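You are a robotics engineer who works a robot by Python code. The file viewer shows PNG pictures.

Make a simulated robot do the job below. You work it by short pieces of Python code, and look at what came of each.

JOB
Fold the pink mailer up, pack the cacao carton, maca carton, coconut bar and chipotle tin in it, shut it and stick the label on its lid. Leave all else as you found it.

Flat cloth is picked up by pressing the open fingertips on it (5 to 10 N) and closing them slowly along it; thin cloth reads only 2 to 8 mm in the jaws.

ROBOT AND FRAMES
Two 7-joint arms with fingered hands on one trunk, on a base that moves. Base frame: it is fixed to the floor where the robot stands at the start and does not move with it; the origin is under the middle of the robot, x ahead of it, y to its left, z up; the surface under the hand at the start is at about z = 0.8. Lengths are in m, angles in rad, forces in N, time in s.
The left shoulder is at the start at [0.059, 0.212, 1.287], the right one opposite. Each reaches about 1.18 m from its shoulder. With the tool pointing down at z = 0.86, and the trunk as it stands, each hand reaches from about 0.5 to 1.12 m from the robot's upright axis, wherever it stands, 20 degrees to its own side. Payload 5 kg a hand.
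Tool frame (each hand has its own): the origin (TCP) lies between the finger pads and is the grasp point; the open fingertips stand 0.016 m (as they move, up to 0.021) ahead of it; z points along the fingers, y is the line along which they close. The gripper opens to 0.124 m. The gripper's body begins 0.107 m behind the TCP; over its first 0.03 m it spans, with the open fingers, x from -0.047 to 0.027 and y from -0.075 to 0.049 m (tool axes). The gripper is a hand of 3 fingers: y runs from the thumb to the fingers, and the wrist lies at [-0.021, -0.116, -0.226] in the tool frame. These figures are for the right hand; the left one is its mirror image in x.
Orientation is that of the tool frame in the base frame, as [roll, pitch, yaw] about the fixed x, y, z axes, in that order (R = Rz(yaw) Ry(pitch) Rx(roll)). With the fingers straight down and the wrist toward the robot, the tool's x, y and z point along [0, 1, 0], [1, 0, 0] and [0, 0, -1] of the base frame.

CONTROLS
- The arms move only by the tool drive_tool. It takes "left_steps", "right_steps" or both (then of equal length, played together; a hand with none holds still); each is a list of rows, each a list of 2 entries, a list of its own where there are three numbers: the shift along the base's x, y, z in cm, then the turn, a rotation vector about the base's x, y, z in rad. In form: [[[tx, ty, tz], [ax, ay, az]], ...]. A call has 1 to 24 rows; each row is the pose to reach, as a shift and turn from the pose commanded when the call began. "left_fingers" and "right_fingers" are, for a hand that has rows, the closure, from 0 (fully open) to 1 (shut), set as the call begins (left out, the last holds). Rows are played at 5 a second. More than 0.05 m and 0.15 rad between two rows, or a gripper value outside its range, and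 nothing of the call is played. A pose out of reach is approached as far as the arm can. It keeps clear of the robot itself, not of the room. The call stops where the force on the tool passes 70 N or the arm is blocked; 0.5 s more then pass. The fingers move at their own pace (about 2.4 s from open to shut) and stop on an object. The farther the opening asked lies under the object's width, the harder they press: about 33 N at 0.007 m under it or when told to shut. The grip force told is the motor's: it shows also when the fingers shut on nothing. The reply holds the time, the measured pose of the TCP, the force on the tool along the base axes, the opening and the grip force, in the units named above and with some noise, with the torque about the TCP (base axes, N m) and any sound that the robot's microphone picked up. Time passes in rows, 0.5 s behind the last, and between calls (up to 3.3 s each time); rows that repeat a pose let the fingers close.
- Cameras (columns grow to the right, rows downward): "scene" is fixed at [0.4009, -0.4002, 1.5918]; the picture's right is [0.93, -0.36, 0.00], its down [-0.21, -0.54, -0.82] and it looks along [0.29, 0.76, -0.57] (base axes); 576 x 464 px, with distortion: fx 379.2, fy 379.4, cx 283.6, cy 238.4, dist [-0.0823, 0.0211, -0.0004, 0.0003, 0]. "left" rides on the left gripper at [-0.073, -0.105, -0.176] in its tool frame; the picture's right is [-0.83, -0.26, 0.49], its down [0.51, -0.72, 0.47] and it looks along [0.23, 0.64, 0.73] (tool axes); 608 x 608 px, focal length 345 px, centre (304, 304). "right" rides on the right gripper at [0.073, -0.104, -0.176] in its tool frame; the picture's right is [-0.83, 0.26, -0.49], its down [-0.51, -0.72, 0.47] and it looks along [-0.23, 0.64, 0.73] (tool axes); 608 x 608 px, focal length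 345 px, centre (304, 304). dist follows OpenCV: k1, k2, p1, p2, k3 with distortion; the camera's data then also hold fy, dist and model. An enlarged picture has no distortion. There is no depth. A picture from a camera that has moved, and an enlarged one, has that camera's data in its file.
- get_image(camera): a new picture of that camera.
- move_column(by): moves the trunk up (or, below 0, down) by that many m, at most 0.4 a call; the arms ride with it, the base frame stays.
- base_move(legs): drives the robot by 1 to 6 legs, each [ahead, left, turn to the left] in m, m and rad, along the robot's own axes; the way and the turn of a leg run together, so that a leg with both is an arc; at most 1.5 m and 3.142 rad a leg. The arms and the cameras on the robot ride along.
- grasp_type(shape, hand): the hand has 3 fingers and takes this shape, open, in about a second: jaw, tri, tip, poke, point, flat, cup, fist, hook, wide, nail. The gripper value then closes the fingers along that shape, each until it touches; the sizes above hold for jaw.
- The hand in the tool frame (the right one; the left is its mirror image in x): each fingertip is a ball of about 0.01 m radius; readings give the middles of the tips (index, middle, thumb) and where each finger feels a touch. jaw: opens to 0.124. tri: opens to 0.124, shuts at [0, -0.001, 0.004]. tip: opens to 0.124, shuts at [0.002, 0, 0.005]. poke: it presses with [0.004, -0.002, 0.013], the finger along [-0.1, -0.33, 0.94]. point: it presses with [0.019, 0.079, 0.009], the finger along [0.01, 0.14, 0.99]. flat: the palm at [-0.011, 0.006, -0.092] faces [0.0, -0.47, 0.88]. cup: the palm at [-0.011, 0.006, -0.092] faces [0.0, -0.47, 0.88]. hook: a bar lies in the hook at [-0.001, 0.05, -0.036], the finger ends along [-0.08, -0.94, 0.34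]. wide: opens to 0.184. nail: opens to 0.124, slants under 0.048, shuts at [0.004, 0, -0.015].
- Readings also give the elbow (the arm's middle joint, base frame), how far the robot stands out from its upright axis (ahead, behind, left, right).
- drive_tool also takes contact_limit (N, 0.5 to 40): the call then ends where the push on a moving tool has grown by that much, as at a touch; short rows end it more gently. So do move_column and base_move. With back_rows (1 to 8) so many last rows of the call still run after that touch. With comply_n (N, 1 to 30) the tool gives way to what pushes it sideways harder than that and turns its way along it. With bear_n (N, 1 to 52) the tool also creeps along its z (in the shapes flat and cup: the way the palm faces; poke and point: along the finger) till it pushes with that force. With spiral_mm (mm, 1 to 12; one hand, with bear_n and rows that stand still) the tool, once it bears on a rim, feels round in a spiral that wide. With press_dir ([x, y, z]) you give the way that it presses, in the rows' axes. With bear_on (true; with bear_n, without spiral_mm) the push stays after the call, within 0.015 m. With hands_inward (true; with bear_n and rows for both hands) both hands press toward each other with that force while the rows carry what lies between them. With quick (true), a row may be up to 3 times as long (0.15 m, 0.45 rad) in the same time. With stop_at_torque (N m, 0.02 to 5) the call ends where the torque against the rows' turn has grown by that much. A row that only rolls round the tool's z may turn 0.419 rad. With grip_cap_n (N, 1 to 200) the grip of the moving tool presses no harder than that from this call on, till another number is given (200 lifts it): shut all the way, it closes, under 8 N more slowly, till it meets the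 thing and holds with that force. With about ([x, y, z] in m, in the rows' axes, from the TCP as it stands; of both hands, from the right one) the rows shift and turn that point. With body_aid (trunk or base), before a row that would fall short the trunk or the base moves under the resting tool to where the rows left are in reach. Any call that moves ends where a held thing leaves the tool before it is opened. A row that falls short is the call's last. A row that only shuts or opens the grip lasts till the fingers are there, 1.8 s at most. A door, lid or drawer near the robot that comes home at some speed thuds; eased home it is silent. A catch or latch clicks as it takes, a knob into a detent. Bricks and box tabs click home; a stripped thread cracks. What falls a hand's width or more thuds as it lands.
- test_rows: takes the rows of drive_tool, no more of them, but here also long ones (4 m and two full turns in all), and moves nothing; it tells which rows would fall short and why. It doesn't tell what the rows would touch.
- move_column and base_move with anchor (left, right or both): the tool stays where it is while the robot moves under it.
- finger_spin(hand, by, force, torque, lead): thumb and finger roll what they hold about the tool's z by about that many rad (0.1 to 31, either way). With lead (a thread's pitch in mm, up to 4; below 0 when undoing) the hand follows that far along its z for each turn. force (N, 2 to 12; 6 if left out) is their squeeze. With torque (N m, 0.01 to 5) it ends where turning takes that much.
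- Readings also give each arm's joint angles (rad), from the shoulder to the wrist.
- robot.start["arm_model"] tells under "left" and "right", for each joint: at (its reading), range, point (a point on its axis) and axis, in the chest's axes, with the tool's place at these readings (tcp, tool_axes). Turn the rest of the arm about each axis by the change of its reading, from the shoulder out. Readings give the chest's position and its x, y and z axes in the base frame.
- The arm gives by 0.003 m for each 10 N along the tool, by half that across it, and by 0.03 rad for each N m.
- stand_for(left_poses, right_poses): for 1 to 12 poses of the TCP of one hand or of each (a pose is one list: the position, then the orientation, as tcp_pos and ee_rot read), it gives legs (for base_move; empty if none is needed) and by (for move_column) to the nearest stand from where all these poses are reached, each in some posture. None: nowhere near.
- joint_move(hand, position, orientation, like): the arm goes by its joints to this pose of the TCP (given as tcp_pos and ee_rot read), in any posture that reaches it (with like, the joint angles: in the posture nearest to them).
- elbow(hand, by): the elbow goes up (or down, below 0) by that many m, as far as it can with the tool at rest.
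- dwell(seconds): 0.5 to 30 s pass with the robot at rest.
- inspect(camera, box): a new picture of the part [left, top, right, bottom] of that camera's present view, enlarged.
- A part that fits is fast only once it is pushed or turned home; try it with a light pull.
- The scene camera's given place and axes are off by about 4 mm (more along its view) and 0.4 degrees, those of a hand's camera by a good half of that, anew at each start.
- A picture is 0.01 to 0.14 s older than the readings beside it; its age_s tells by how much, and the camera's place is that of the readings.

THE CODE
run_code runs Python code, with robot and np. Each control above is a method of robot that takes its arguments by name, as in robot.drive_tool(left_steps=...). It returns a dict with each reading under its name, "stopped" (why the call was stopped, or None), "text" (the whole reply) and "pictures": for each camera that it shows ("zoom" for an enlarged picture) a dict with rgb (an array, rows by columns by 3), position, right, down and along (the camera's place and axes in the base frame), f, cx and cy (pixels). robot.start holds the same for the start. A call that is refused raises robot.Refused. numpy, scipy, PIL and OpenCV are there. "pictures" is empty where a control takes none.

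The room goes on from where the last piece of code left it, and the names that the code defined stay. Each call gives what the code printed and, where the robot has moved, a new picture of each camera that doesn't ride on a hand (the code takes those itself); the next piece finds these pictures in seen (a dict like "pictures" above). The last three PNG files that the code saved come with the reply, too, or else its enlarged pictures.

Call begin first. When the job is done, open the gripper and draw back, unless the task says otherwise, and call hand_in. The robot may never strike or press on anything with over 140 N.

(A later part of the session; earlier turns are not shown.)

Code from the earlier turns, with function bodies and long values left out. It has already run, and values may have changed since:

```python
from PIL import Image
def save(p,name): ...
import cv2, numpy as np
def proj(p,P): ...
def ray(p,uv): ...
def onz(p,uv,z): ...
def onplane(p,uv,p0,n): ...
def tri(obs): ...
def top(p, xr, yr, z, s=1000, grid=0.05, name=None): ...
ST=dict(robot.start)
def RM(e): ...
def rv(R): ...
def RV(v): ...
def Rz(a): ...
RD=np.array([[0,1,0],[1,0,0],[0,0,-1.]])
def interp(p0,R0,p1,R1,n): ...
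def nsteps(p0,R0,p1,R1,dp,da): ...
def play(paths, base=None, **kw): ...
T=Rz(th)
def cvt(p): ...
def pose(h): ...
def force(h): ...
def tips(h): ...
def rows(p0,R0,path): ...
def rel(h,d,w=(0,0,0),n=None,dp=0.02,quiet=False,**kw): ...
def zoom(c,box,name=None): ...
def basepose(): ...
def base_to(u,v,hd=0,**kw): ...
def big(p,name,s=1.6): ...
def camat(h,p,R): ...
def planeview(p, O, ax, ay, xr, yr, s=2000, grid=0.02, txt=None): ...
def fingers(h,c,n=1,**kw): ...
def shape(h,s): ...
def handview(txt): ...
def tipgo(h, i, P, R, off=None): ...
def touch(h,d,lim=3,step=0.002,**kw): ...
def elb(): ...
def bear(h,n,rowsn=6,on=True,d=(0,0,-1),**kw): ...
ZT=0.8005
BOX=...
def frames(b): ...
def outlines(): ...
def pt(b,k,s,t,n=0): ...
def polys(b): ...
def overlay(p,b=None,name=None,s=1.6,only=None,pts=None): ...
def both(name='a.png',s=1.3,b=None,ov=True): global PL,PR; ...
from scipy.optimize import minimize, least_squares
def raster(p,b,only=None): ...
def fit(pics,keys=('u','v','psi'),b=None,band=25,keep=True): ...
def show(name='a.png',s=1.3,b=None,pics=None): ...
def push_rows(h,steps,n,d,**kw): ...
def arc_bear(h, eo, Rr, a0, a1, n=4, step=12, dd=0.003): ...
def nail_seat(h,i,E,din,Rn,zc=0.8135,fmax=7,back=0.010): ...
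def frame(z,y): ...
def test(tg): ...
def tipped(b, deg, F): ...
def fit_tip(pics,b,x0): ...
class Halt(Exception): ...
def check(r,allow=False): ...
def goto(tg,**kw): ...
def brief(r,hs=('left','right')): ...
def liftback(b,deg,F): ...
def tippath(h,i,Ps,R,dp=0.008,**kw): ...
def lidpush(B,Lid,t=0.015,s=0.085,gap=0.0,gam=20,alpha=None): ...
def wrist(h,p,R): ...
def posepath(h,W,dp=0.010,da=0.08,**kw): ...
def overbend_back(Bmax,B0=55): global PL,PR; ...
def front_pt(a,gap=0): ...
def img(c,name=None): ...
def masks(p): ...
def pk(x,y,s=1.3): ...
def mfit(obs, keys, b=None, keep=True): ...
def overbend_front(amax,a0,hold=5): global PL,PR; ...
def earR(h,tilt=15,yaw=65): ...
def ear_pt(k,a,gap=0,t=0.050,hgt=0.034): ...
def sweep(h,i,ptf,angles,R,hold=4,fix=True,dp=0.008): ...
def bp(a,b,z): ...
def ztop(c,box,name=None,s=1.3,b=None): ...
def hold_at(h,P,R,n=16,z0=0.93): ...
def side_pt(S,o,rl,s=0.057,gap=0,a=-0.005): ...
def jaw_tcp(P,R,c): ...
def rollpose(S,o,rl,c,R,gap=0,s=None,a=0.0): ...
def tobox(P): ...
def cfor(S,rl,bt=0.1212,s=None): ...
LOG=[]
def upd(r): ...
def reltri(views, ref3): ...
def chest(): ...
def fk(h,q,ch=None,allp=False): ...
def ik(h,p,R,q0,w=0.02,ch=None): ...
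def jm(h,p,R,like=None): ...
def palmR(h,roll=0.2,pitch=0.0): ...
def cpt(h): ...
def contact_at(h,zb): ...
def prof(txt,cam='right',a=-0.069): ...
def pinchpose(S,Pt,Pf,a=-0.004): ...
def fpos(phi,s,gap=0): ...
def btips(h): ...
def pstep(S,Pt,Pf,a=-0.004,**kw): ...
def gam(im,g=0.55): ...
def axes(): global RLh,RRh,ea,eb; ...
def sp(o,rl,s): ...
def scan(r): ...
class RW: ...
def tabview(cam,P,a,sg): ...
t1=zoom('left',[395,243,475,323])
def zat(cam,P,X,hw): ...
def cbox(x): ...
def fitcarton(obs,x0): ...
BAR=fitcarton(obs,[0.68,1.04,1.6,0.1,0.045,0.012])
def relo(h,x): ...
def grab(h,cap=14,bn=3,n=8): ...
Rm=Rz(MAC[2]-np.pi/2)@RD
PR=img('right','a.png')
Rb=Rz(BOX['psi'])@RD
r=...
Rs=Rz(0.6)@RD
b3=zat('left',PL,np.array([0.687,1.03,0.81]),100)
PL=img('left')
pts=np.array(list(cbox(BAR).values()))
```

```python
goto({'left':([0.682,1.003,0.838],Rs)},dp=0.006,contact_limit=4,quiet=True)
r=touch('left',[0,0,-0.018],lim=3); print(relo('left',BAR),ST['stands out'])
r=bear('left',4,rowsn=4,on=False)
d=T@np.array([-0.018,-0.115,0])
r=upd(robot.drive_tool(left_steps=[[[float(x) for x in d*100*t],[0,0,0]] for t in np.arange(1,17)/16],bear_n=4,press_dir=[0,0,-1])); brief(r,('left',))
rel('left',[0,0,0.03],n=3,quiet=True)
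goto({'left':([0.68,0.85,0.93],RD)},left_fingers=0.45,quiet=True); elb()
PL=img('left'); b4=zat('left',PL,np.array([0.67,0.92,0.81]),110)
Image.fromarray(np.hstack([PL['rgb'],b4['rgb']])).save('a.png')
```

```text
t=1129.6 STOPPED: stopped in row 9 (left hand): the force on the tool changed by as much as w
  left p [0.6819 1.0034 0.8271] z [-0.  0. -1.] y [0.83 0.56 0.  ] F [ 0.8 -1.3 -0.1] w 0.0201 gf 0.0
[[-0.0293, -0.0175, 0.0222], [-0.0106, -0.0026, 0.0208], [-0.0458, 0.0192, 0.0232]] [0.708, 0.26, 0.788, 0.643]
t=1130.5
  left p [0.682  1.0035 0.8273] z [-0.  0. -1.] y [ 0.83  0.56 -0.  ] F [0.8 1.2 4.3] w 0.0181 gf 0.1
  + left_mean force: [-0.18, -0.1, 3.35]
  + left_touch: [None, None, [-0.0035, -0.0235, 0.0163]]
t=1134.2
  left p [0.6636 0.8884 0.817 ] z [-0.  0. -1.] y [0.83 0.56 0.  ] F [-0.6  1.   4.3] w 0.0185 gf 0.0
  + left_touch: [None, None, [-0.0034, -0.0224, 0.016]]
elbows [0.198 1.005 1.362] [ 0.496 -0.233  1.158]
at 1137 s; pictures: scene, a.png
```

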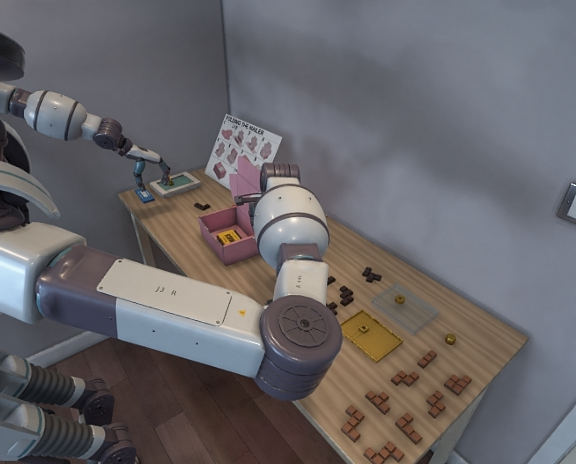

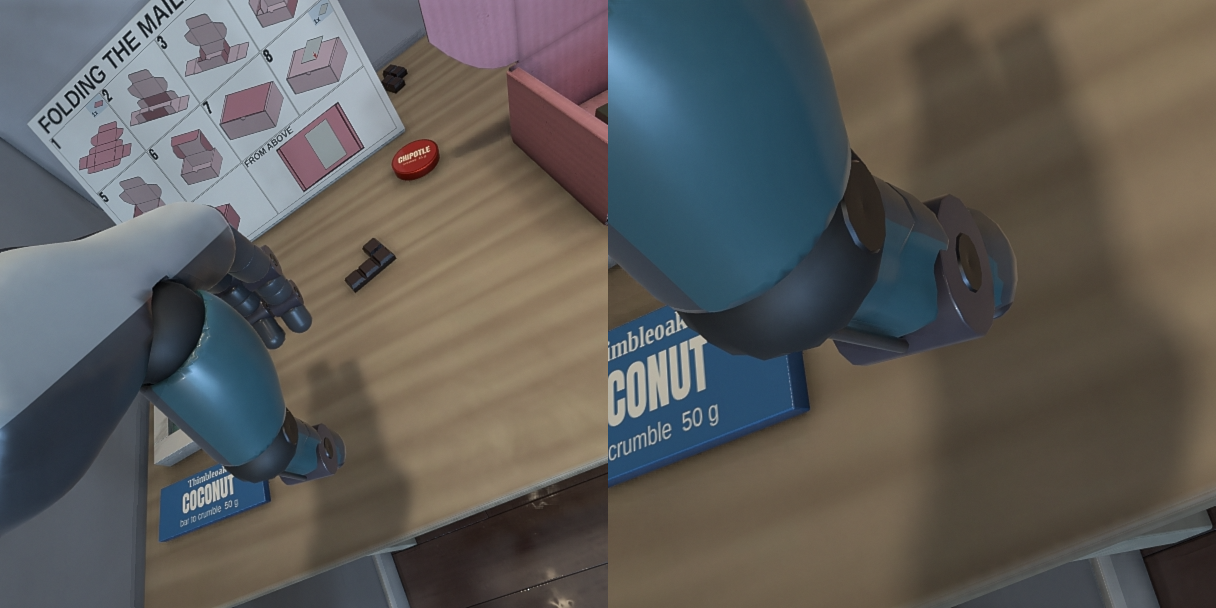

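```python
goto({'left':([0.70,0.84,0.97],Rz(0.45)@RD)},quiet=True); elb()
PL=img('left'); b5=zat('left',PL,np.array([0.70,1.02,0.81]),95)
goto({'left':([0.775,0.95,0.93],Rz(0.1)@RD)},quiet=True); elb(); print(ST['stands out'])
PL=img('left'); b6=zat('left',PL,np.array([0.70,1.02,0.81]),110)
pts=np.array(list(cbox(BAR).values()))
Image.fromarray(np.hstack([overlay(b5,only=['none'],pts=pts,s=1.3),overlay(b6,only=['none'],pts=pts,s=1.3)])).save('a.png')
```

```text
elbows [0.202 1.01  1.306] [ 0.496 -0.233  1.158]
elbows [0.22  1.004 1.235] [ 0.496 -0.233  1.158]
[0.74, 0.26, 0.776, 0.643]
at 1139 s; pictures: scene, a.png
```

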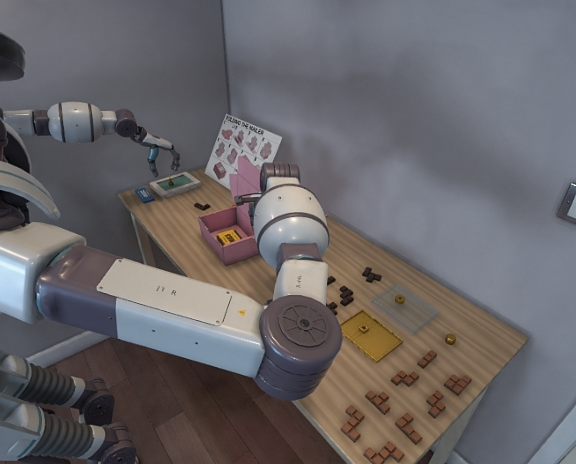

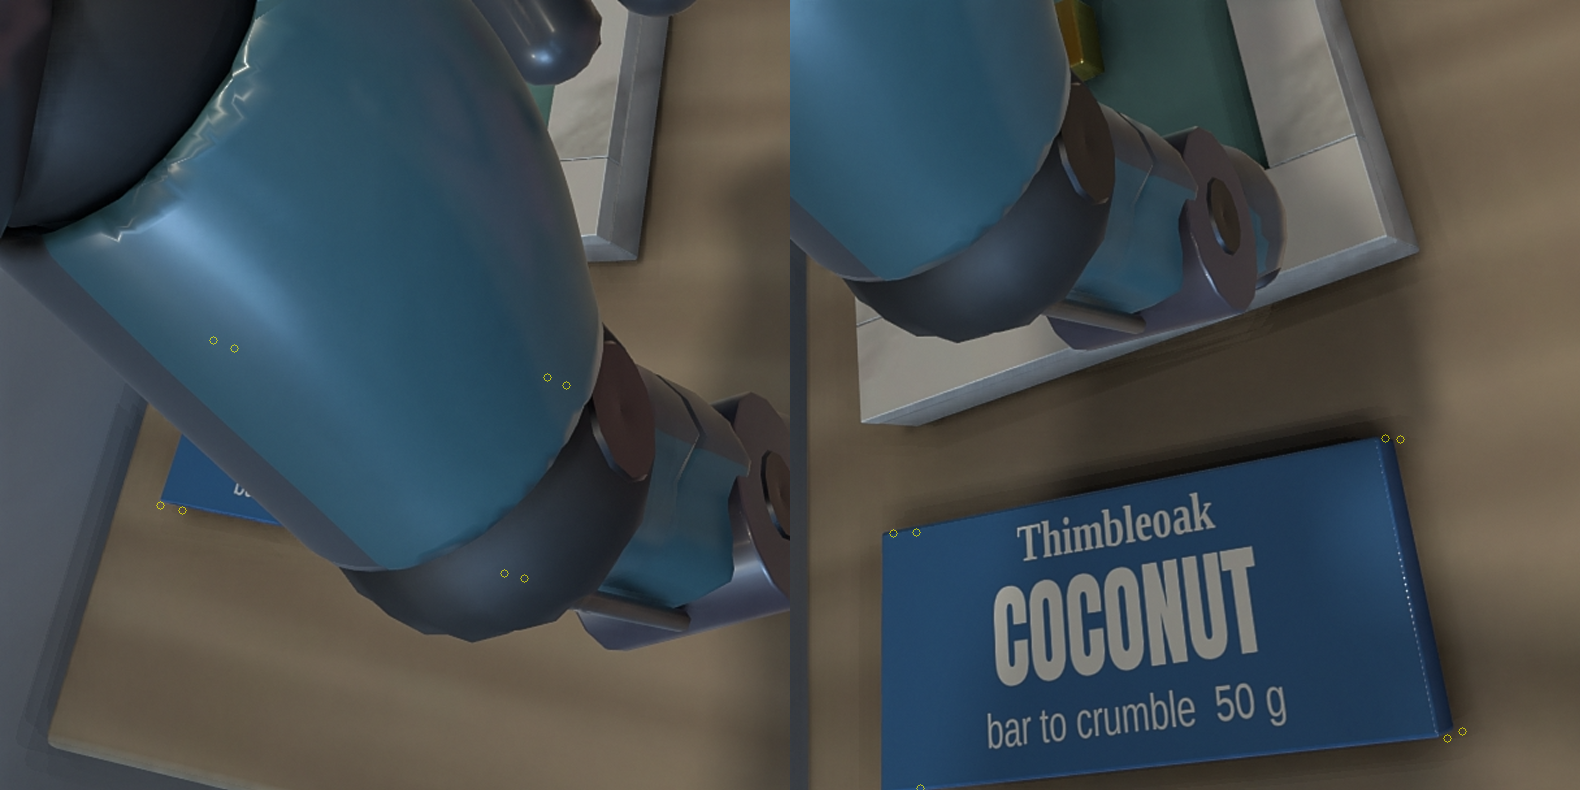

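```python
BAR[1]+=0.0015
Rs=Rz(BAR[2]-np.pi/2)@RD
Pb=np.array([BAR[0],BAR[1],0])+Rz(BAR[2])@np.array([-0.036,0.003,0]); print(Pb)
goto({'left':([0.70,0.97,0.90],Rs)},left_fingers=0.47,quiet=True); print(ST['stands out']); elb()
goto({'left':([Pb[0],Pb[1],0.86],Rs)},dp=0.008,contact_limit=5); print(ST['stands out'],relo('left',BAR)); elb()
if ST['stands out'][2]<0.803:
    r=goto({'left':([Pb[0],Pb[1],0.829],Rs)},dp=0.004,contact_limit=3); print(ST['stands out'],relo('left',BAR))
PL=img('left','a.png')
```

```text
[0.6815 1.0027 0.    ]
[0.708, 0.26, 0.786, 0.643]
elbows [0.2   1.004 1.339] [ 0.496 -0.233  1.158]
t=1143.2
  left p [0.682  1.0016 0.8587] z [-0. -0. -1.] y [ 1.   -0.07 -0.  ] F [ 0.4  0.4 -0.4] w 0.0657 gf 0.0
[0.708, 0.26, 0.795, 0.642] [[-0.0465, -0.0394, 0.0534], [-0.0221, -0.0409, 0.0532], [-0.037, 0.0464, 0.0548]]
elbows [0.198 1.006 1.327] [ 0.496 -0.233  1.158]
t=1145.2
  left p [0.6802 1.0028 0.8296] z [ 0.  0. -1.] y [ 1.   -0.06  0.  ] F [0.3 0.6 1. ] w 0.0658 gf 0.1
  + left_touch: [None, [0.0157, 0.0564, 0.0039], None]
[0.708, 0.26, 0.792, 0.643] [[-0.0448, -0.0377, 0.0245], [-0.0213, -0.038, 0.0235], [-0.0364, 0.0483, 0.0254]]
at 1145 s; pictures: scene, a.png
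```

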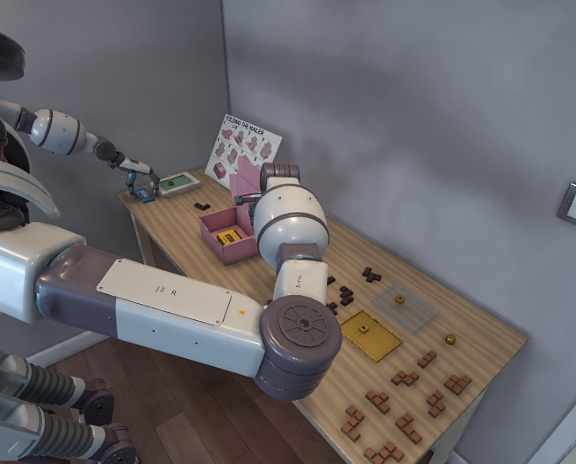

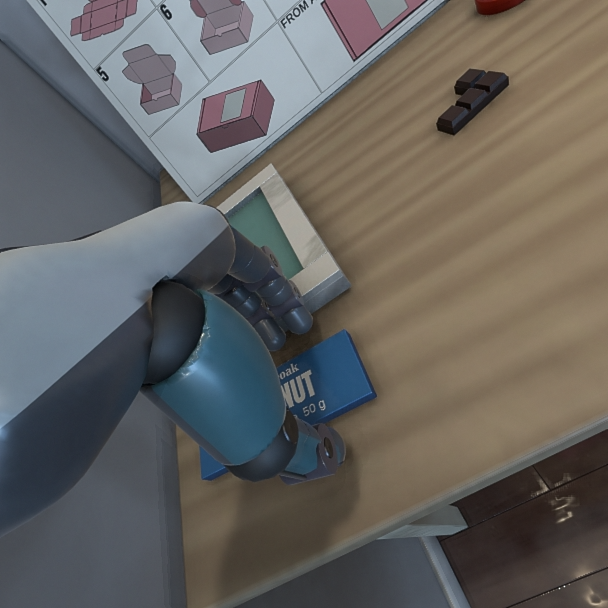

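```python
rel('left',[-0.002,0,0.025],n=3,quiet=True)
Pb=np.array([BAR[0],BAR[1],0])+Rz(BAR[2])@np.array([-0.036,0.0715-0.0365,0])
goto({'left':([Pb[0],Pb[1],0.855],Rs)},left_fingers=0.0,quiet=True); r=fingers('left',0.0,n=3); print(relo('left',BAR),ST['stands out'])
r=goto({'left':([Pb[0],Pb[1],0.8185],Rs)},dp=0.003,contact_limit=3); print(relo('left',BAR),ST['stands out'])
if min(t[2] for t in tips('left')[:2])-ZT<0.0155:
    r=rel('left',[-0.024,0,0],n=10,contact_limit=6); print(relo('left',BAR))
    rel('left',[0.003,0,0.03],n=4,quiet=True)
PL=img('left','a.png')
```

```text
[[-0.0436, -0.0349, 0.0501], [-0.0204, -0.0349, 0.0493], [-0.0362, 0.1076, 0.0507]] [0.708, 0.26, 0.799, 0.643]
t=1150.6
  left p [0.6494 1.0045 0.8182] z [-0. -0. -1.] y [ 1.   -0.07 -0.  ] F [-0.7 -0.4  0.2] w 0.1186 gf 0.0
  + left_touch: [None, [0.0162, 0.0884, -0.0069], None]
[[-0.0454, -0.0355, 0.0135], [-0.0222, -0.0357, 0.0129], [-0.0367, 0.107, 0.0152]] [0.708, 0.26, 0.798, 0.642]
t=1152.9
  left p [0.6259 1.0033 0.8179] z [-0.  0. -1.] y [ 1.   -0.07 -0.  ] F [-0.2  0.8 -0.3] w 0.1187 gf 0.1
[[-0.0481, -0.0121, 0.0132], [-0.0245, -0.0139, 0.0127], [-0.0395, 0.1304, 0.0149]]
at 1154 s; pictures: scene, a.png
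```

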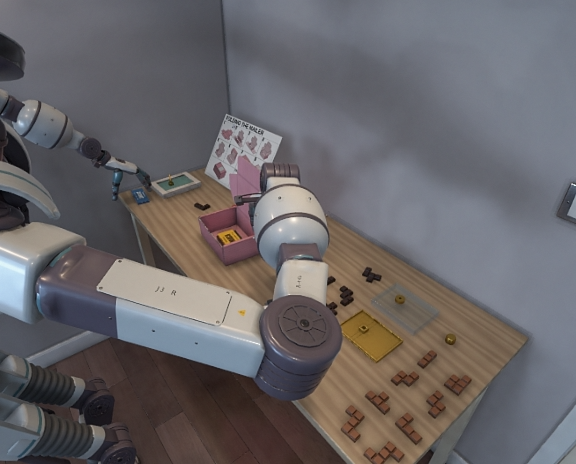

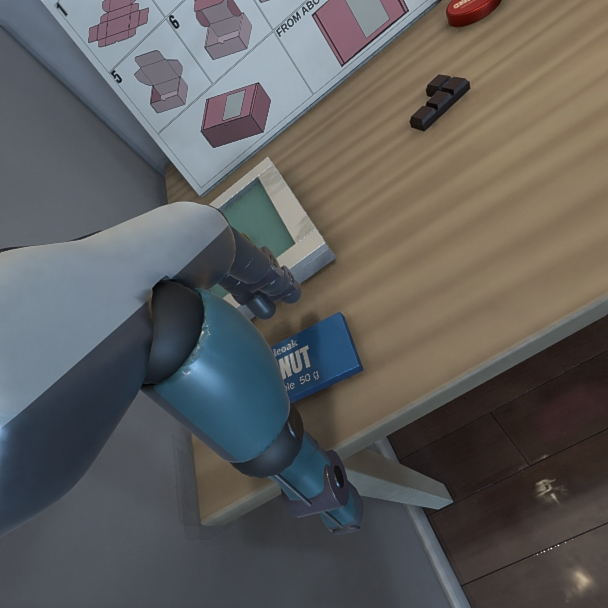

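```python
Q=[onz(PL,uv,0.810) for uv in [(340,313),(361,371),(275,347),(293,403)]]; print(np.round(Q,4))
d=(Q[2]-Q[0])+(Q[3]-Q[1]); yaw=np.arctan2(d[1],d[0]); ctr=(Q[0]+Q[1])/2+Rz(yaw)@np.array([BAR[3]/2,0,0]); print(yaw,ctr)
BAR[:3]=[ctr[0],ctr[1],yaw]
Rs=Rz(BAR[2]-np.pi/2)@RD
Pb=np.array([BAR[0],BAR[1],0])+Rz(BAR[2])@np.array([-0.036,0.0,0]); print(Pb)
goto({'left':([Pb[0],Pb[1],0.85],Rs)},left_fingers=0.45,quiet=True); fingers('left',0.45,n=2); print(ST['stands out'],relo('left',BAR))
PL=img('left'); overlay(PL,only=['none'],pts=np.array(list(cbox(BAR).values())),s=1.3,name='z.png')
r=goto({'left':([Pb[0],Pb[1],0.829],Rs)},dp=0.004,contact_limit=3,quiet=True)
if not r['stopped']:
    r=grab('left',cap=14,bn=4); print(relo('left',BAR))
    r=rel('left',[0,-0.003,0.012],n=4); r=rel('left',[0,-0.02,0.03],n=6)
PL=img('left','a.png')
```

```text
[[0.6817 0.97   0.81  ]
 [0.6301 0.9764 0.81  ]
 [0.6892 1.0313 0.81  ]
 [0.6366 1.0321 0.81  ]]
1.4513190936588058 [0.6638 1.0392 0.81  ]
[0.6595 1.0035 0.    ]
[0.708, 0.26, 0.806, 0.642] [[-0.0443, -0.0432, 0.0454], [-0.0208, -0.0438, 0.0453], [-0.0354, 0.0405, 0.0457]]
down True [np.float64(0.0101), np.float64(0.0101), np.float64(0.0122)] [-0.  -0.4  0.5]
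t=1162.1
  left p [0.66   1.0027 0.8158] z [ 0.  0. -1.] y [ 0.99 -0.12  0.  ] F [0.3 0.7 5. ] w 0.0420 gf 14.1
  + left_mean force: [0.44, 0.12, 4.55]
  + left_touch: [[-0.0092, 0.0234, 0.0082], [0.0167, 0.023, 0.0073], [-0.0009, -0.0264, 0.0057]]
[np.float64(0.011), np.float64(0.0101), np.float64(0.0112)]
[[-0.0449, -0.0298, 0.011], [-0.0201, -0.0313, 0.0101], [-0.0378, 0.0348, 0.0112]]
t=1163.3
  left p [0.6608 1.0008 0.8277] z [ 0.  0. -1.] y [ 0.99 -0.12  0.  ] F [ 0.6 -0.1 -0.3] w 0.0416 gf 13.9
  + left_touch: [[-0.0079, 0.0227, 0.0071], [0.0156, 0.0227, 0.007], [-0.0006, -0.0282, 0.0067]]
t=1165.0
  left p [0.6589 0.9805 0.8578] z [ 0.  0. -1.] y [ 0.99 -0.12  0.  ] F [ 0.2  0.  -0.9] w 0.0416 gf 13.8
  + left_touch: [[-0.0078, 0.0218, 0.007], [0.0161, 0.0229, 0.0063], [0.0005, -0.0275, 0.0075]]
at 1165 s; pictures: scene, z.png, a.png
```

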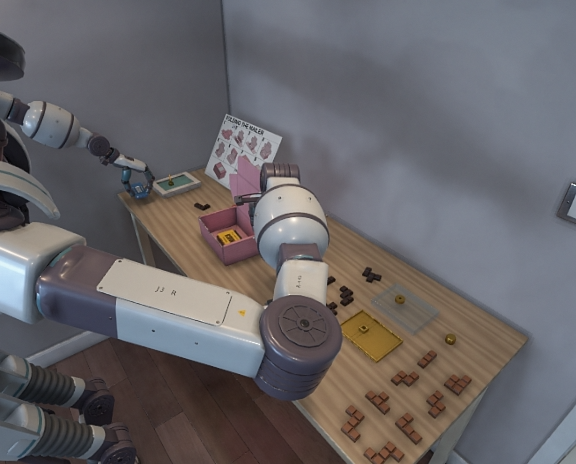

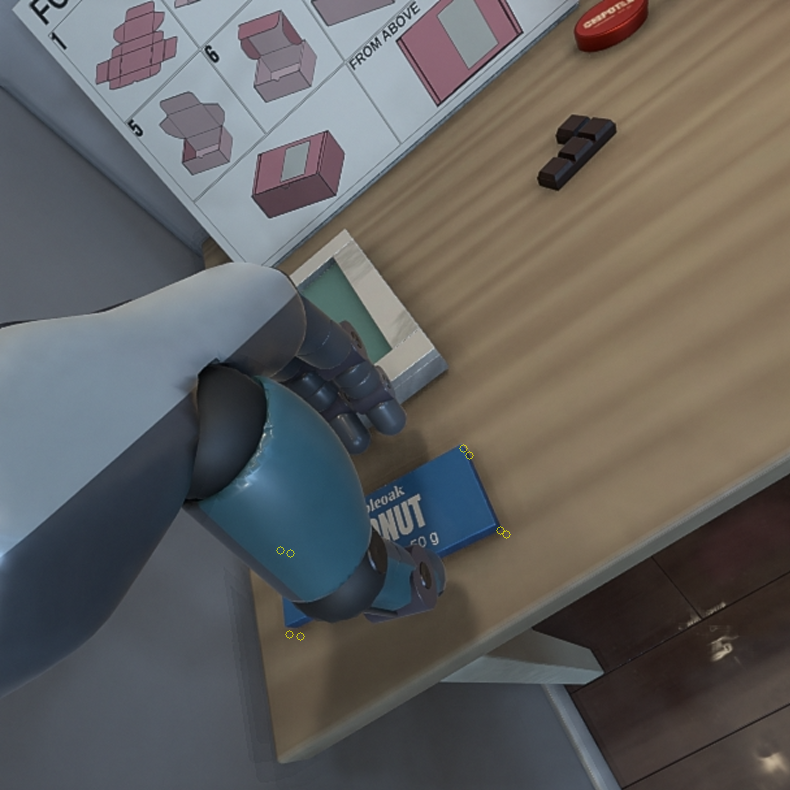

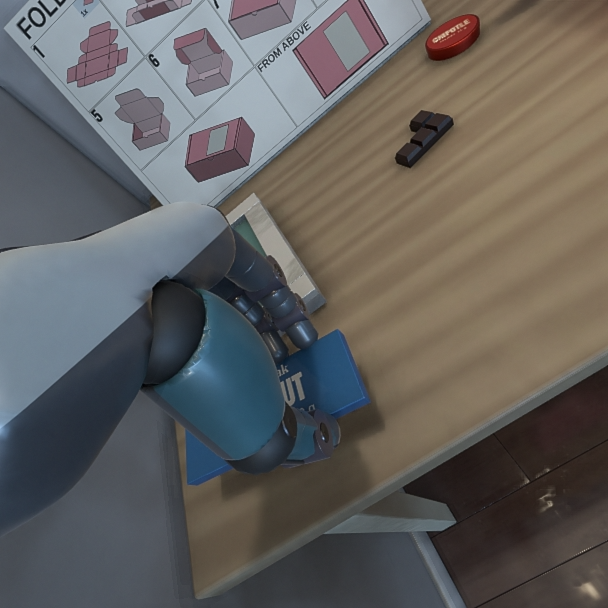

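```python
p,R=pose('left')
Q=[R.T@(onplane(PL,uv,p+R[:,2]*0.006,R[:,2])-p) for uv in [(339,330),(369,400),(188,483)]]; print(np.round(Q,4))
ctr=(Q[0]+Q[2])/2; dyaw=np.arctan2((Q[2]-Q[1])[1],(Q[2]-Q[1])[0]); print(ctr,dyaw)
goto({'left':([0.69,0.85,0.95],Rs),'right':([0.77,0.21,0.98],Rz(1.35)@RD)},dp=0.02,quiet=True)
goto({'left':([0.755,0.56,0.95],Rz(BOX['psi'])@RD)},dp=0.02,quiet=True)
goto({'left':(bp(-0.02,-0.04,0.145),Rz(BOX['psi'])@RD)},dp=0.02); print(ST['left_joint angles']); elb()
both('a.png',ov=False); fit([PL,PR],('u','v','psi')); axes(); show('a.png')
```

```text
[[-0.0313  0.0199  0.006 ]
 [-0.0315 -0.0302  0.006 ]
 [ 0.1006 -0.0252  0.006 ]]
[ 0.0346 -0.0026  0.006 ] 0.03793164002522091
t=1168.4 STOPPED: stopped in row 4 (left hand): the held thing left the tool; the commanded p
  left p [0.7021 0.8012 0.9498] z [-0.   -0.01 -1.  ] y [ 0.99 -0.13 -0.  ] F [-0.3  0.2 -0.1] w 0.0206 gf 0.0
  right p [0.7697 0.2109 0.9804] z [ 0.  0. -1.] y [0.22 0.98 0.  ] F [ 0.4 -0.4 -0.5] w 0.0679 gf 0.1
Traceback (most recent call last):
  File "code148", line 5, in <module>
    goto({'left':([0.755,0.56,0.95],Rz(BOX['psi'])@RD)},dp=0.02,quiet=True)
    ~~~~^^^^^^^^^^^^^^^^^^^^^^^^^^^^^^^^^^^^^^^^^^^^^^^^^^^^^^^^^^^^^^^^^^^
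  File "code36", line 10, in goto
    return check(_goto(tg,**kw),allow='contact_limit' in kw)
  File "code36", line 6, in check
    brief(r); raise Halt(str(bad)+str(r['stopped']))
              ^^^^^^^^^^^^^^^^^^^^^^^^^^^^^^^^^^^^^^
Halt: []stopped in row 4 (left hand): the held thing left the tool; the commanded pose is now the measured one
at 1169 s; pictures: scene
```

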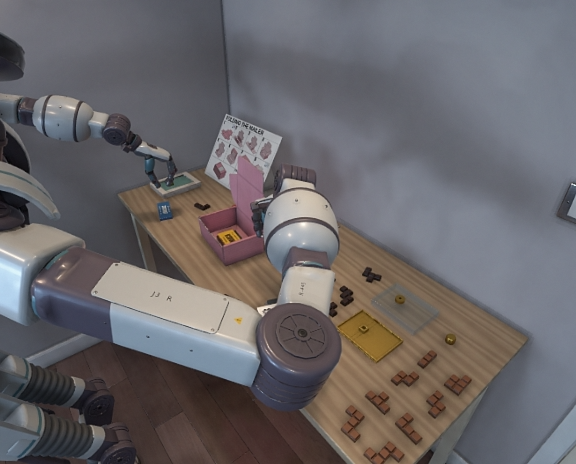

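```python
print(LOG); r=upd(robot.dwell(seconds=0.5))
goto({'left':([0.72,0.76,0.97],Rz(0.2)@RD)},left_fingers=0.45,quiet=True)
PL=img('left'); b7=zat('left',PL,np.array([0.70,0.86,0.81]),120)
Image.fromarray(np.hstack([PL['rgb'],b7['rgb']])).save('a.png')
PS=img('scene'); zoom('scene',[115,160,235,250],'z.png');
```

```text
['heard: click, click', 'heard: click, click']
at 1171 s; pictures: scene, a.png, z.png
```

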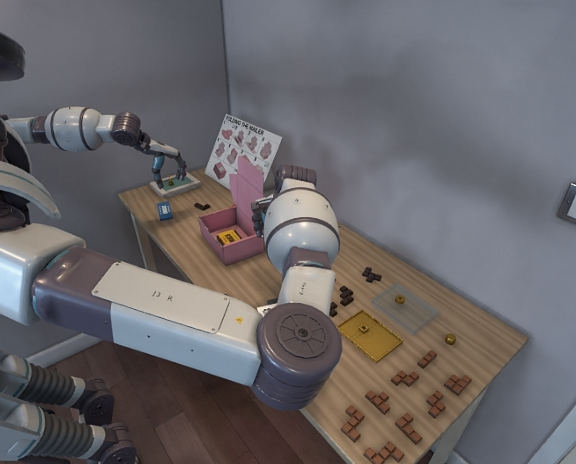

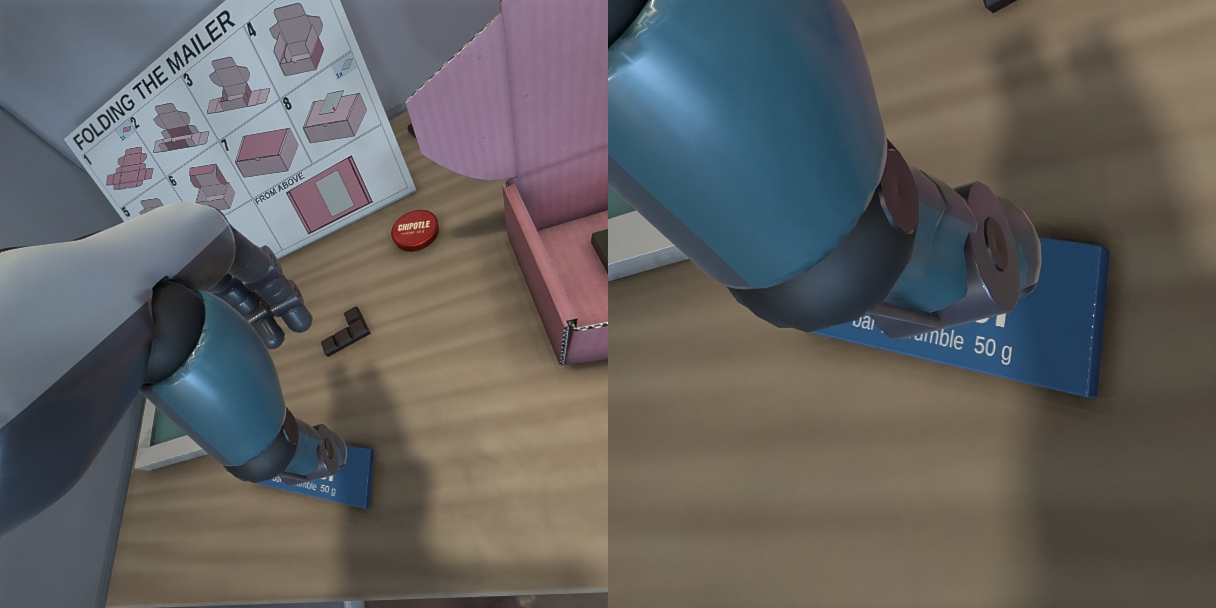

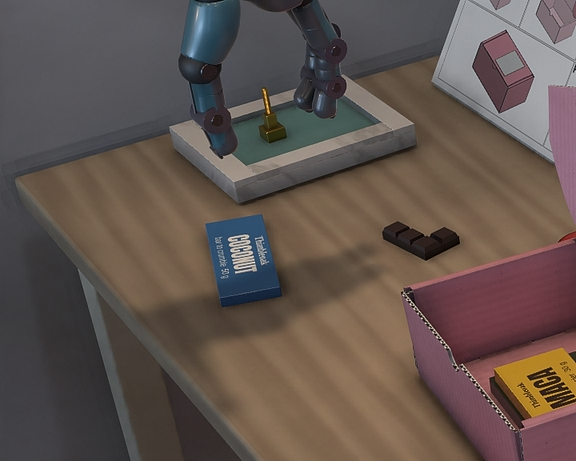

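```python
Q=[onz(b7,uv,0.810) for uv in [(1100-608,245),(1089-608,395),(818-608,335)]]; print(np.round(Q,4))
d=Q[2]-Q[1]; yaw=np.arctan2(d[1],d[0]); ctr=(Q[0]+Q[1])/2+Rz(yaw)@np.array([BAR[3]/2,0,0]); print(yaw,ctr)
BAR[:3]=[ctr[0],ctr[1],yaw]
Rs=Rz(BAR[2]-np.pi/2)@RD
Pb=np.array([BAR[0],BAR[1],0])+Rz(BAR[2])@np.array([-0.002,0.0,0])
goto({'left':([Pb[0],Pb[1],0.85],Rs)},left_fingers=0.47,quiet=True); print(ST['stands out'],relo('left',BAR))
PL=img('left'); overlay(PL,only=['none'],pts=np.array(list(cbox(BAR).values())),s=1.3,name='z.png')
r=goto({'left':([Pb[0],Pb[1],0.829],Rs)},dp=0.004,contact_limit=3,quiet=True)
if not r['stopped']:
    r=grab('left',cap=8,bn=9,n=10); print(relo('left',BAR))
    r=rel('left',[0,0,0.009],n=4)
    for k in range(4):
        r=upd(robot.dwell(seconds=1.5)); print(r['left_grip_width'],r.get('left_touch'),r['left_fingertips'])
PS=img('scene'); zoom('scene',[140,185,200,230],'a.png');
```

```text
[[0.7072 0.7779 0.81  ]
 [0.6599 0.792  0.81  ]
 [0.6958 0.9075 0.81  ]]
1.2697242677318705 [0.7033 0.8485 0.81  ]
[0.708, 0.26, 0.764, 0.656] [[-0.0107, -0.0457, 0.0418], [0.013, -0.045, 0.0419], [-0.0012, 0.0407, 0.044]]
down True [np.float64(0.0109), np.float64(0.0111), np.float64(0.0128)] [-0.6 -0.  -0.6]
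t=1179.0
  left p [0.7025 0.8467 0.8158] z [-0.   -0.01 -1.  ] y [ 0.96 -0.3   0.  ] F [ 2.  -0.3  9.1] w 0.0436 gf 7.3
  + left_mean force: [0.84, -0.05, 9.12]
  + left_touch: [[-0.012, 0.0275, 0.0124], [0.0152, 0.0218, 0.0063], [-0.0027, -0.0315, 0.0099]]
[np.float64(0.0108), np.float64(0.0103), np.float64(0.0117)]
[[-0.0107, -0.0289, 0.0108], [0.0131, -0.0299, 0.0103], [-0.0013, 0.036, 0.0117]]
t=1180.1
  left p [0.7017 0.8482 0.8214] z [-0.01 -0.   -1.  ] y [ 0.96 -0.3  -0.  ] F [-0.2 -0.  -0.6] w 0.0432 gf 7.5
  + left_touch: [[-0.0093, 0.0221, 0.0061], [0.016, 0.0227, 0.0063], [0.0001, -0.0269, 0.006]]
0.0432 [[-0.0096, 0.022, 0.0057], [0.0146, 0.0218, 0.0057], [0.0001, -0.0283, 0.0059]] [[-0.0087, 0.0291, 0.0046], [0.0151, 0.0301, 0.0049], [0.0007, -0.0358, 0.0035]]
0.0432 [[-0.0092, 0.0221, 0.0061], [0.0144, 0.0222, 0.0061], [0.0002, -0.0279, 0.0052]] [[-0.0087, 0.0291, 0.0046], [0.0151, 0.0301, 0.0049], [0.0007, -0.0358, 0.0035]]
0.0432 [[-0.0089, 0.0222, 0.0057], [0.0154, 0.0223, 0.006], [-0.0009, -0.0282, 0.0056]] [[-0.0087, 0.0291, 0.0046], [0.0151, 0.0301, 0.0049], [0.0007, -0.0358, 0.0035]]
0.0432 [[-0.0094, 0.0222, 0.0064], [0.0147, 0.0216, 0.006], [-0.0002, -0.0278, 0.0062]] [[-0.0087, 0.0291, 0.0046], [0.0151, 0.0301, 0.0049], [0.0007, -0.0358, 0.0035]]
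at 1186 s; pictures: scene, z.png, a.png
```

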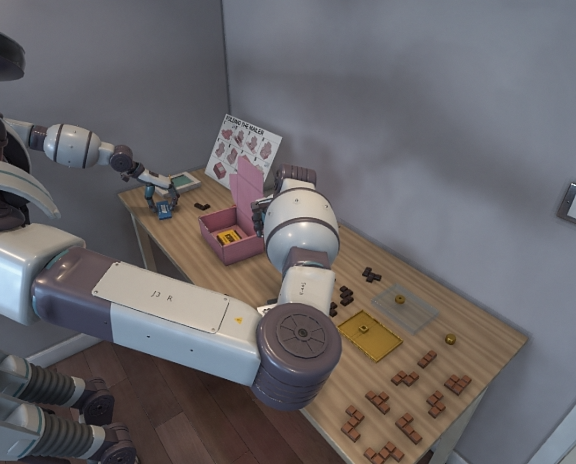

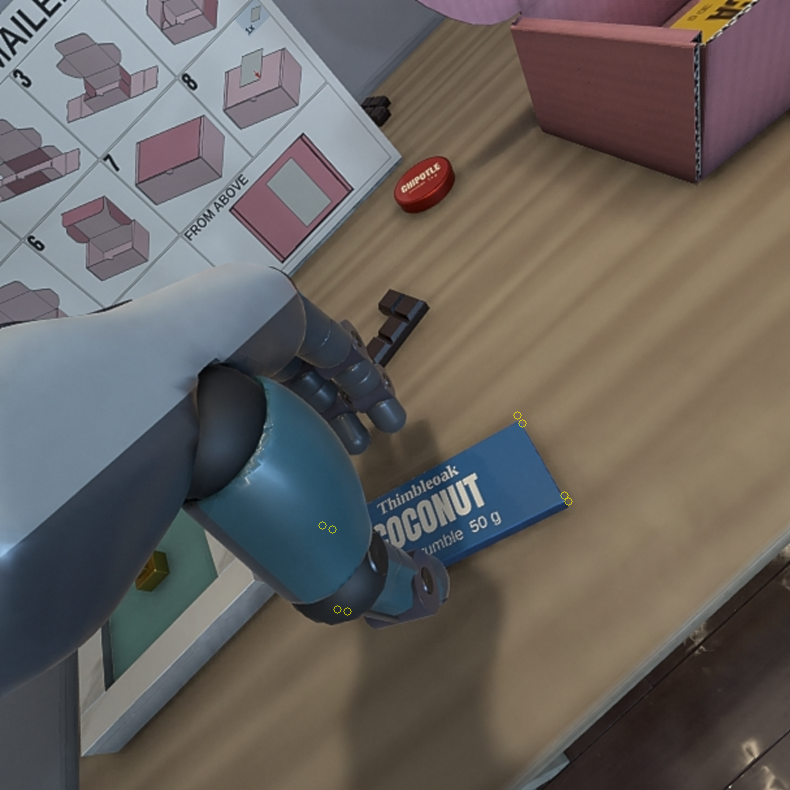

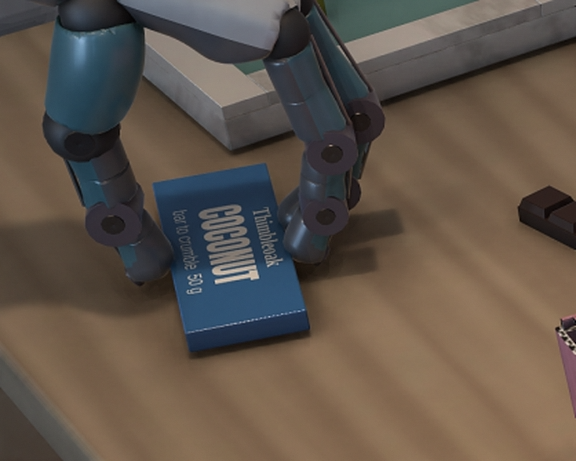

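```python
Rb=Rz(BOX['psi'])@RD
r=goto({'left':([0.705,0.83,0.83],Rs)},dp=0.006,quiet=True)
r=goto({'left':([0.735,0.71,0.83],Rb)},dp=0.012); print(r['left_fingertips'])
both('a.png',ov=False); fit([PL,PR],('u','v','psi')); axes()
p,R=pose('left')
Image.fromarray(np.hstack([overlay(PL,s=1.3,pts=np.array([p+R@np.array([x,y,0.006]) for x in (-0.0665,0.0665) for y in (-0.028,0.022)])),overlay(PR,s=1.3)])).save('a.png')
```

```text
t=1189.8
  left p [0.7346 0.7096 0.8298] z [ 0.01 -0.   -1.  ] y [ 0.99 -0.12  0.01] F [-0.2 -0.6 -0.6] w 0.0429 gf 8.0
  + left_touch: [[-0.0091, 0.0222, 0.0053], [0.0156, 0.0212, 0.0059], [0.0009, -0.0278, 0.0068]]
[[-0.0087, 0.0291, 0.0046], [0.0151, 0.0301, 0.0049], [0.0007, -0.0358, 0.0035]]
fit {'u': 0.7993, 'v': 0.4869, 'psi': -0.1222}
at 1190 s; pictures: scene, a.png
```

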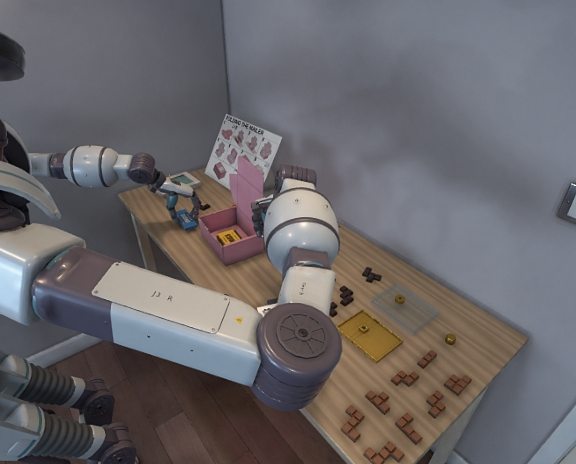

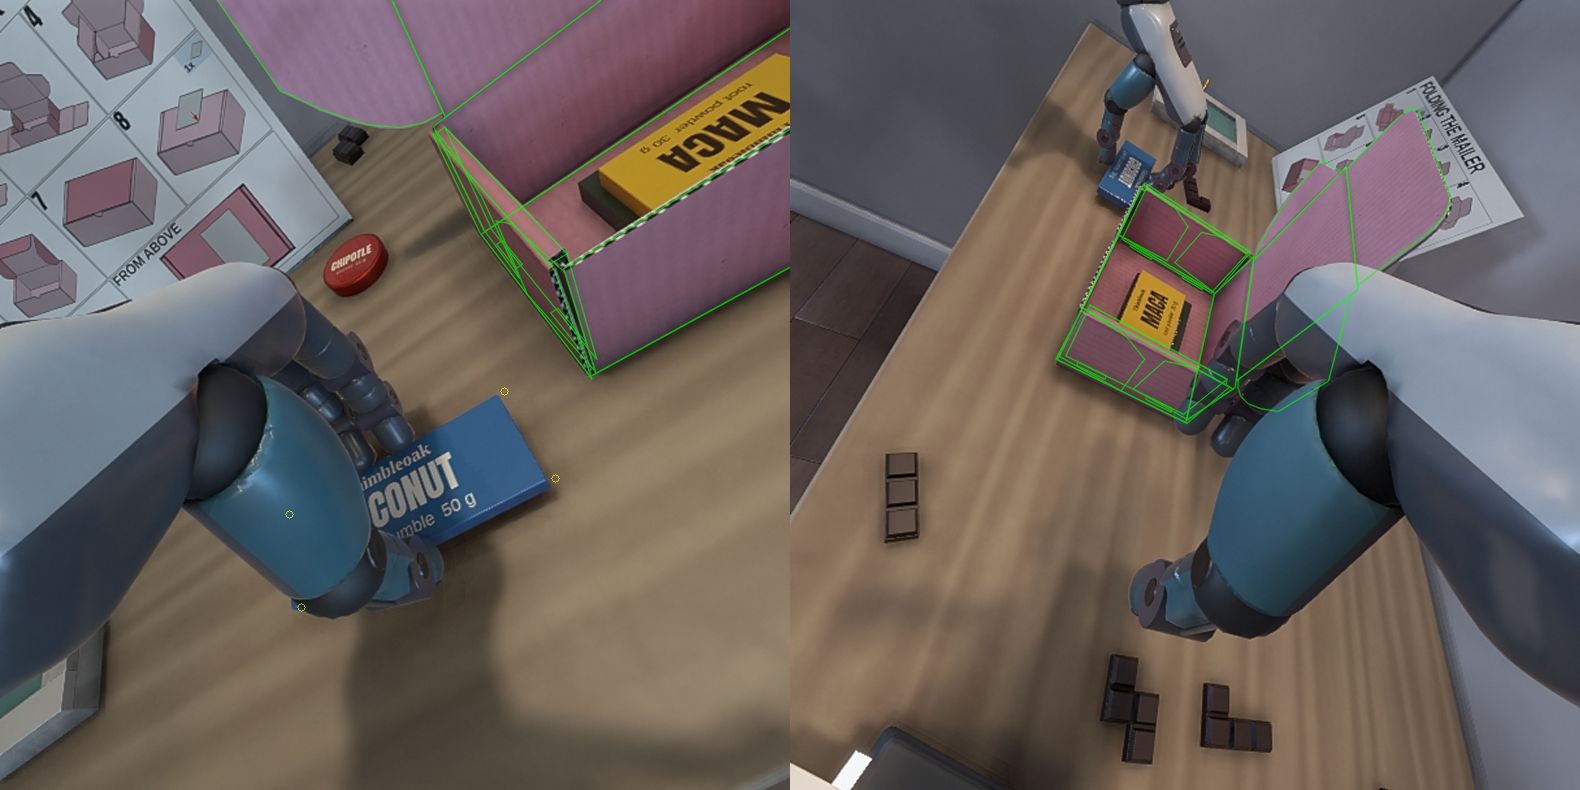

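```python
for q in (pk(598,168),pk(655,210),pk(778,54),pk(1142,269),pk(1185,298)): print(tobox(onz(q[0],q[1],BOX['z']+0.0255)).round(4))
Rb=Rz(BOX['psi'])@RD
W=[([0.745,0.705,0.87],Rb),([0.765,0.68,0.912],Rb),(bp(-0.004,0.08,0.11),Rb),(bp(0.001,-0.008,0.108),Rb),(bp(0.002,-0.008,0.056),Rb)]
r=posepath('left',W,dp=0.012)
r=touch('left',[0,0,-0.022],lim=2.5); print(btips('left'))
if abs(tobox(pose('left')[0])[2]-0.042)<0.006:
    r=fingers('left',0.5,n=4); print(r['left_grip_width'],r.get('left_touch'),btips('left'))
    goto({'left':(bp(0.002,-0.008,0.07),Rb)},dp=0.006,quiet=True)
    goto({'left':(bp(-0.015,0.0,0.15),Rb)},dp=0.015)
both('a.png',ov=False)
```

```text
[0.0291 0.0411 0.0255]
[-0.0223  0.0414  0.0255]
[ 0.0259 -0.0542  0.0255]
[-0.033   0.041   0.0255]
[0.0256 0.0352 0.0255]
t=1197.3
  left p [0.7987 0.4782 0.8591] z [ 0.  0. -1.] y [ 0.99 -0.12  0.  ] F [-0.  -0.1 -0.8] w 0.0429 gf 8.0
  + left_touch: [[-0.0084, 0.0217, 0.0071], [0.0153, 0.0221, 0.0055], [0.0006, -0.0291, 0.0076]]
t=1199.6 STOPPED: stopped in row 9 (left hand): the force on the tool changed by as much as w
  left p [0.7991 0.4782 0.8457] z [-0.  0. -1.] y [ 0.99 -0.12 -0.  ] F [ 0.2 -0.1  0.6] w 0.0416 gf 7.9
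  + left_touch: [[-0.0077, 0.022, 0.0071], [0.0145, 0.0213, 0.007], [0.0, -0.0285, 0.0069]]
[[0.029, -0.0165, 0.0378], [0.0295, 0.0064, 0.0381], [-0.0349, -0.0082, 0.0401]]
0.0625 [None, [0.0147, 0.0806, -0.042], None] [[0.042, -0.0171, 0.039], [0.0417, 0.0063, 0.0393], [-0.0422, -0.0087, 0.0386]]
t=1204.6
  left p [0.785  0.4896 0.9542] z [-0.    0.01 -1.  ] y [ 0.99 -0.12 -0.  ] F [ 0.1 -0.3 -0.3] w 0.0628 gf 0.0
at 1205 s; pictures: scene, a.png
```

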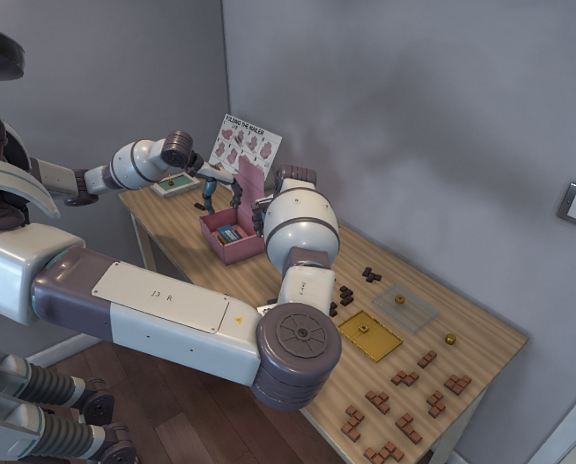

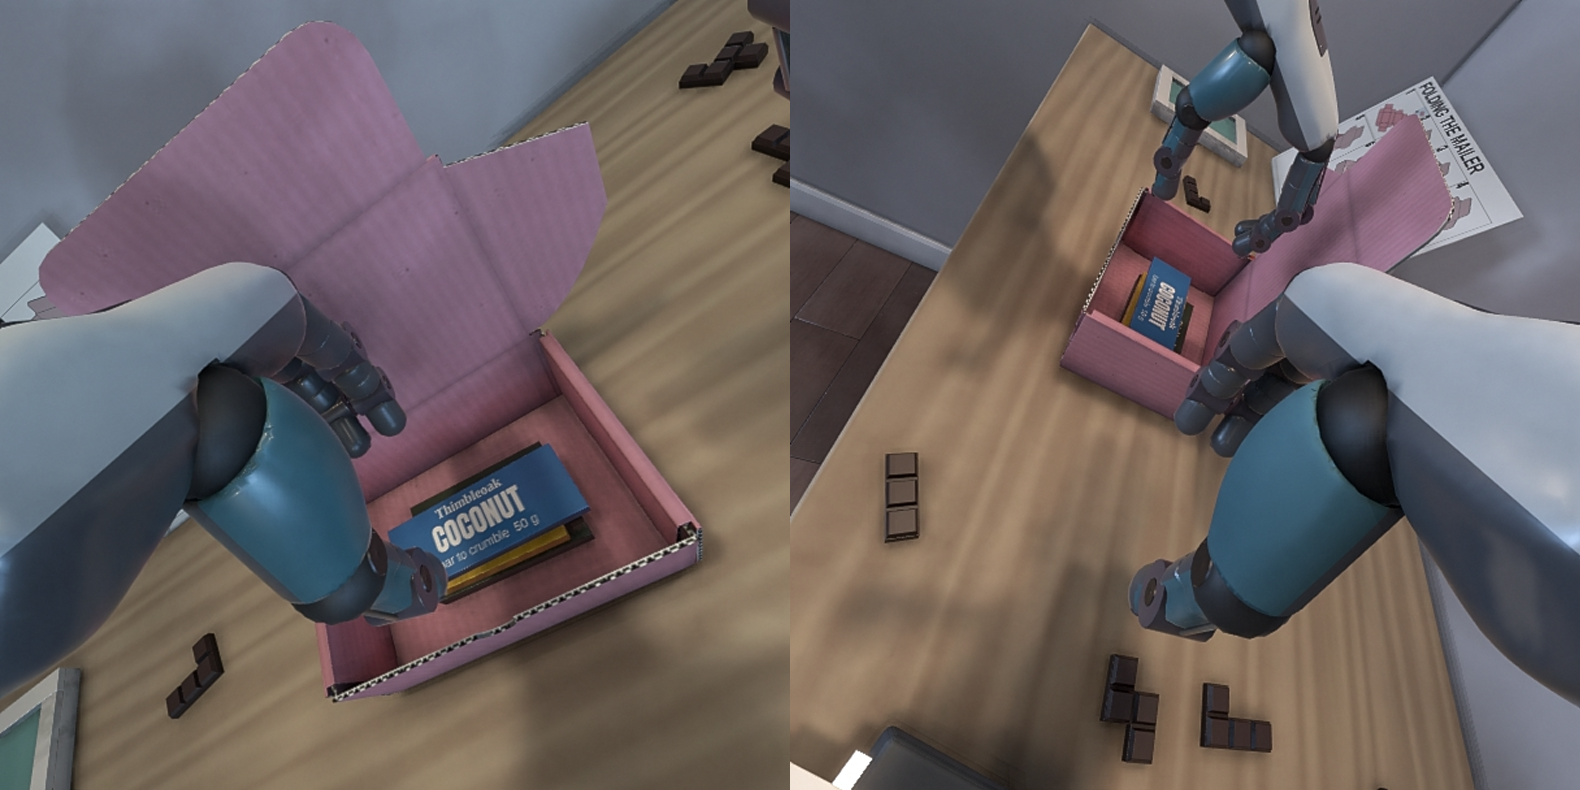

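```python
goto({'left':([0.78,0.66,0.97],Rz(-0.5)@RD)},quiet=True)
Rt=Rz(-1.15)@RD
goto({'left':([0.80,0.76,0.96],Rt)},quiet=True,left_fingers=0.38)
goto({'left':([0.915,0.765,0.91],Rt)},quiet=True); elb(); print(ST['left_joint angles'])
PL=img('left'); t3=zat('left',PL,np.array([0.943,0.669,0.81]),55)
def fitdisc(p,z):
    rgb=p['rgb'].astype(int); m=((rgb[...,0]>1.9*rgb[...,1])&(rgb[...,0]>45)).astype(np.uint8)
    m=cv2.morphologyEx(m,cv2.MORPH_CLOSE,np.ones((9,9),np.uint8)); cs,_=cv2.findContours(m,cv2.RETR_EXTERNAL,cv2.CHAIN_APPROX_NONE); return max(cs,key=cv2.contourArea)[:,0,:].astype(float)+0.5
def tinres(x,views):
    out=[]; th=np.linspace(0,2*np.pi,60,endpoint=False)
    for p,cn in views:
        P=np.vstack([np.stack([x[0]+x[2]*np.cos(th),x[1]+x[2]*np.sin(th),np.full(60,z)],1) for z in (ZT+0.001,ZT+x[3]-0.001)]); uv=proj(p,P)
        D=np.stack([np.cos(th),np.sin(th)],1)[::3]
        out.append(((uv@D.T).max(0)-(cn@D.T).max(0))*345/p['f'])
    return np.concatenate(out)
views=[(t3,fitdisc(t3,0))]
o=least_squares(tinres,[0.943,0.669,0.028,0.012],args=(views,)); print(o.x,np.abs(o.fun).max())
o2=least_squares(tinres,[0.943,0.669,0.028,0.012],args=([(t1,fitdisc(t1,0))],)); print(o2.x,np.abs(o2.fun).max())
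Image.fromarray(np.hstack([PL['rgb'],t3['rgb']])).save('a.png')
```

```text
elbows [0.45  0.872 1.078] [ 0.48  -0.244  1.164]
[1.243, 0.829, -0.559, 1.185, 1.538, -1.436, -1.084]
[0.9455 0.6705 0.0281 0.0129] 0.63367132616982
[0.9428 0.6704 0.0281 0.0132] 0.42377567144368417
at 1210 s; pictures: scene, a.png
```

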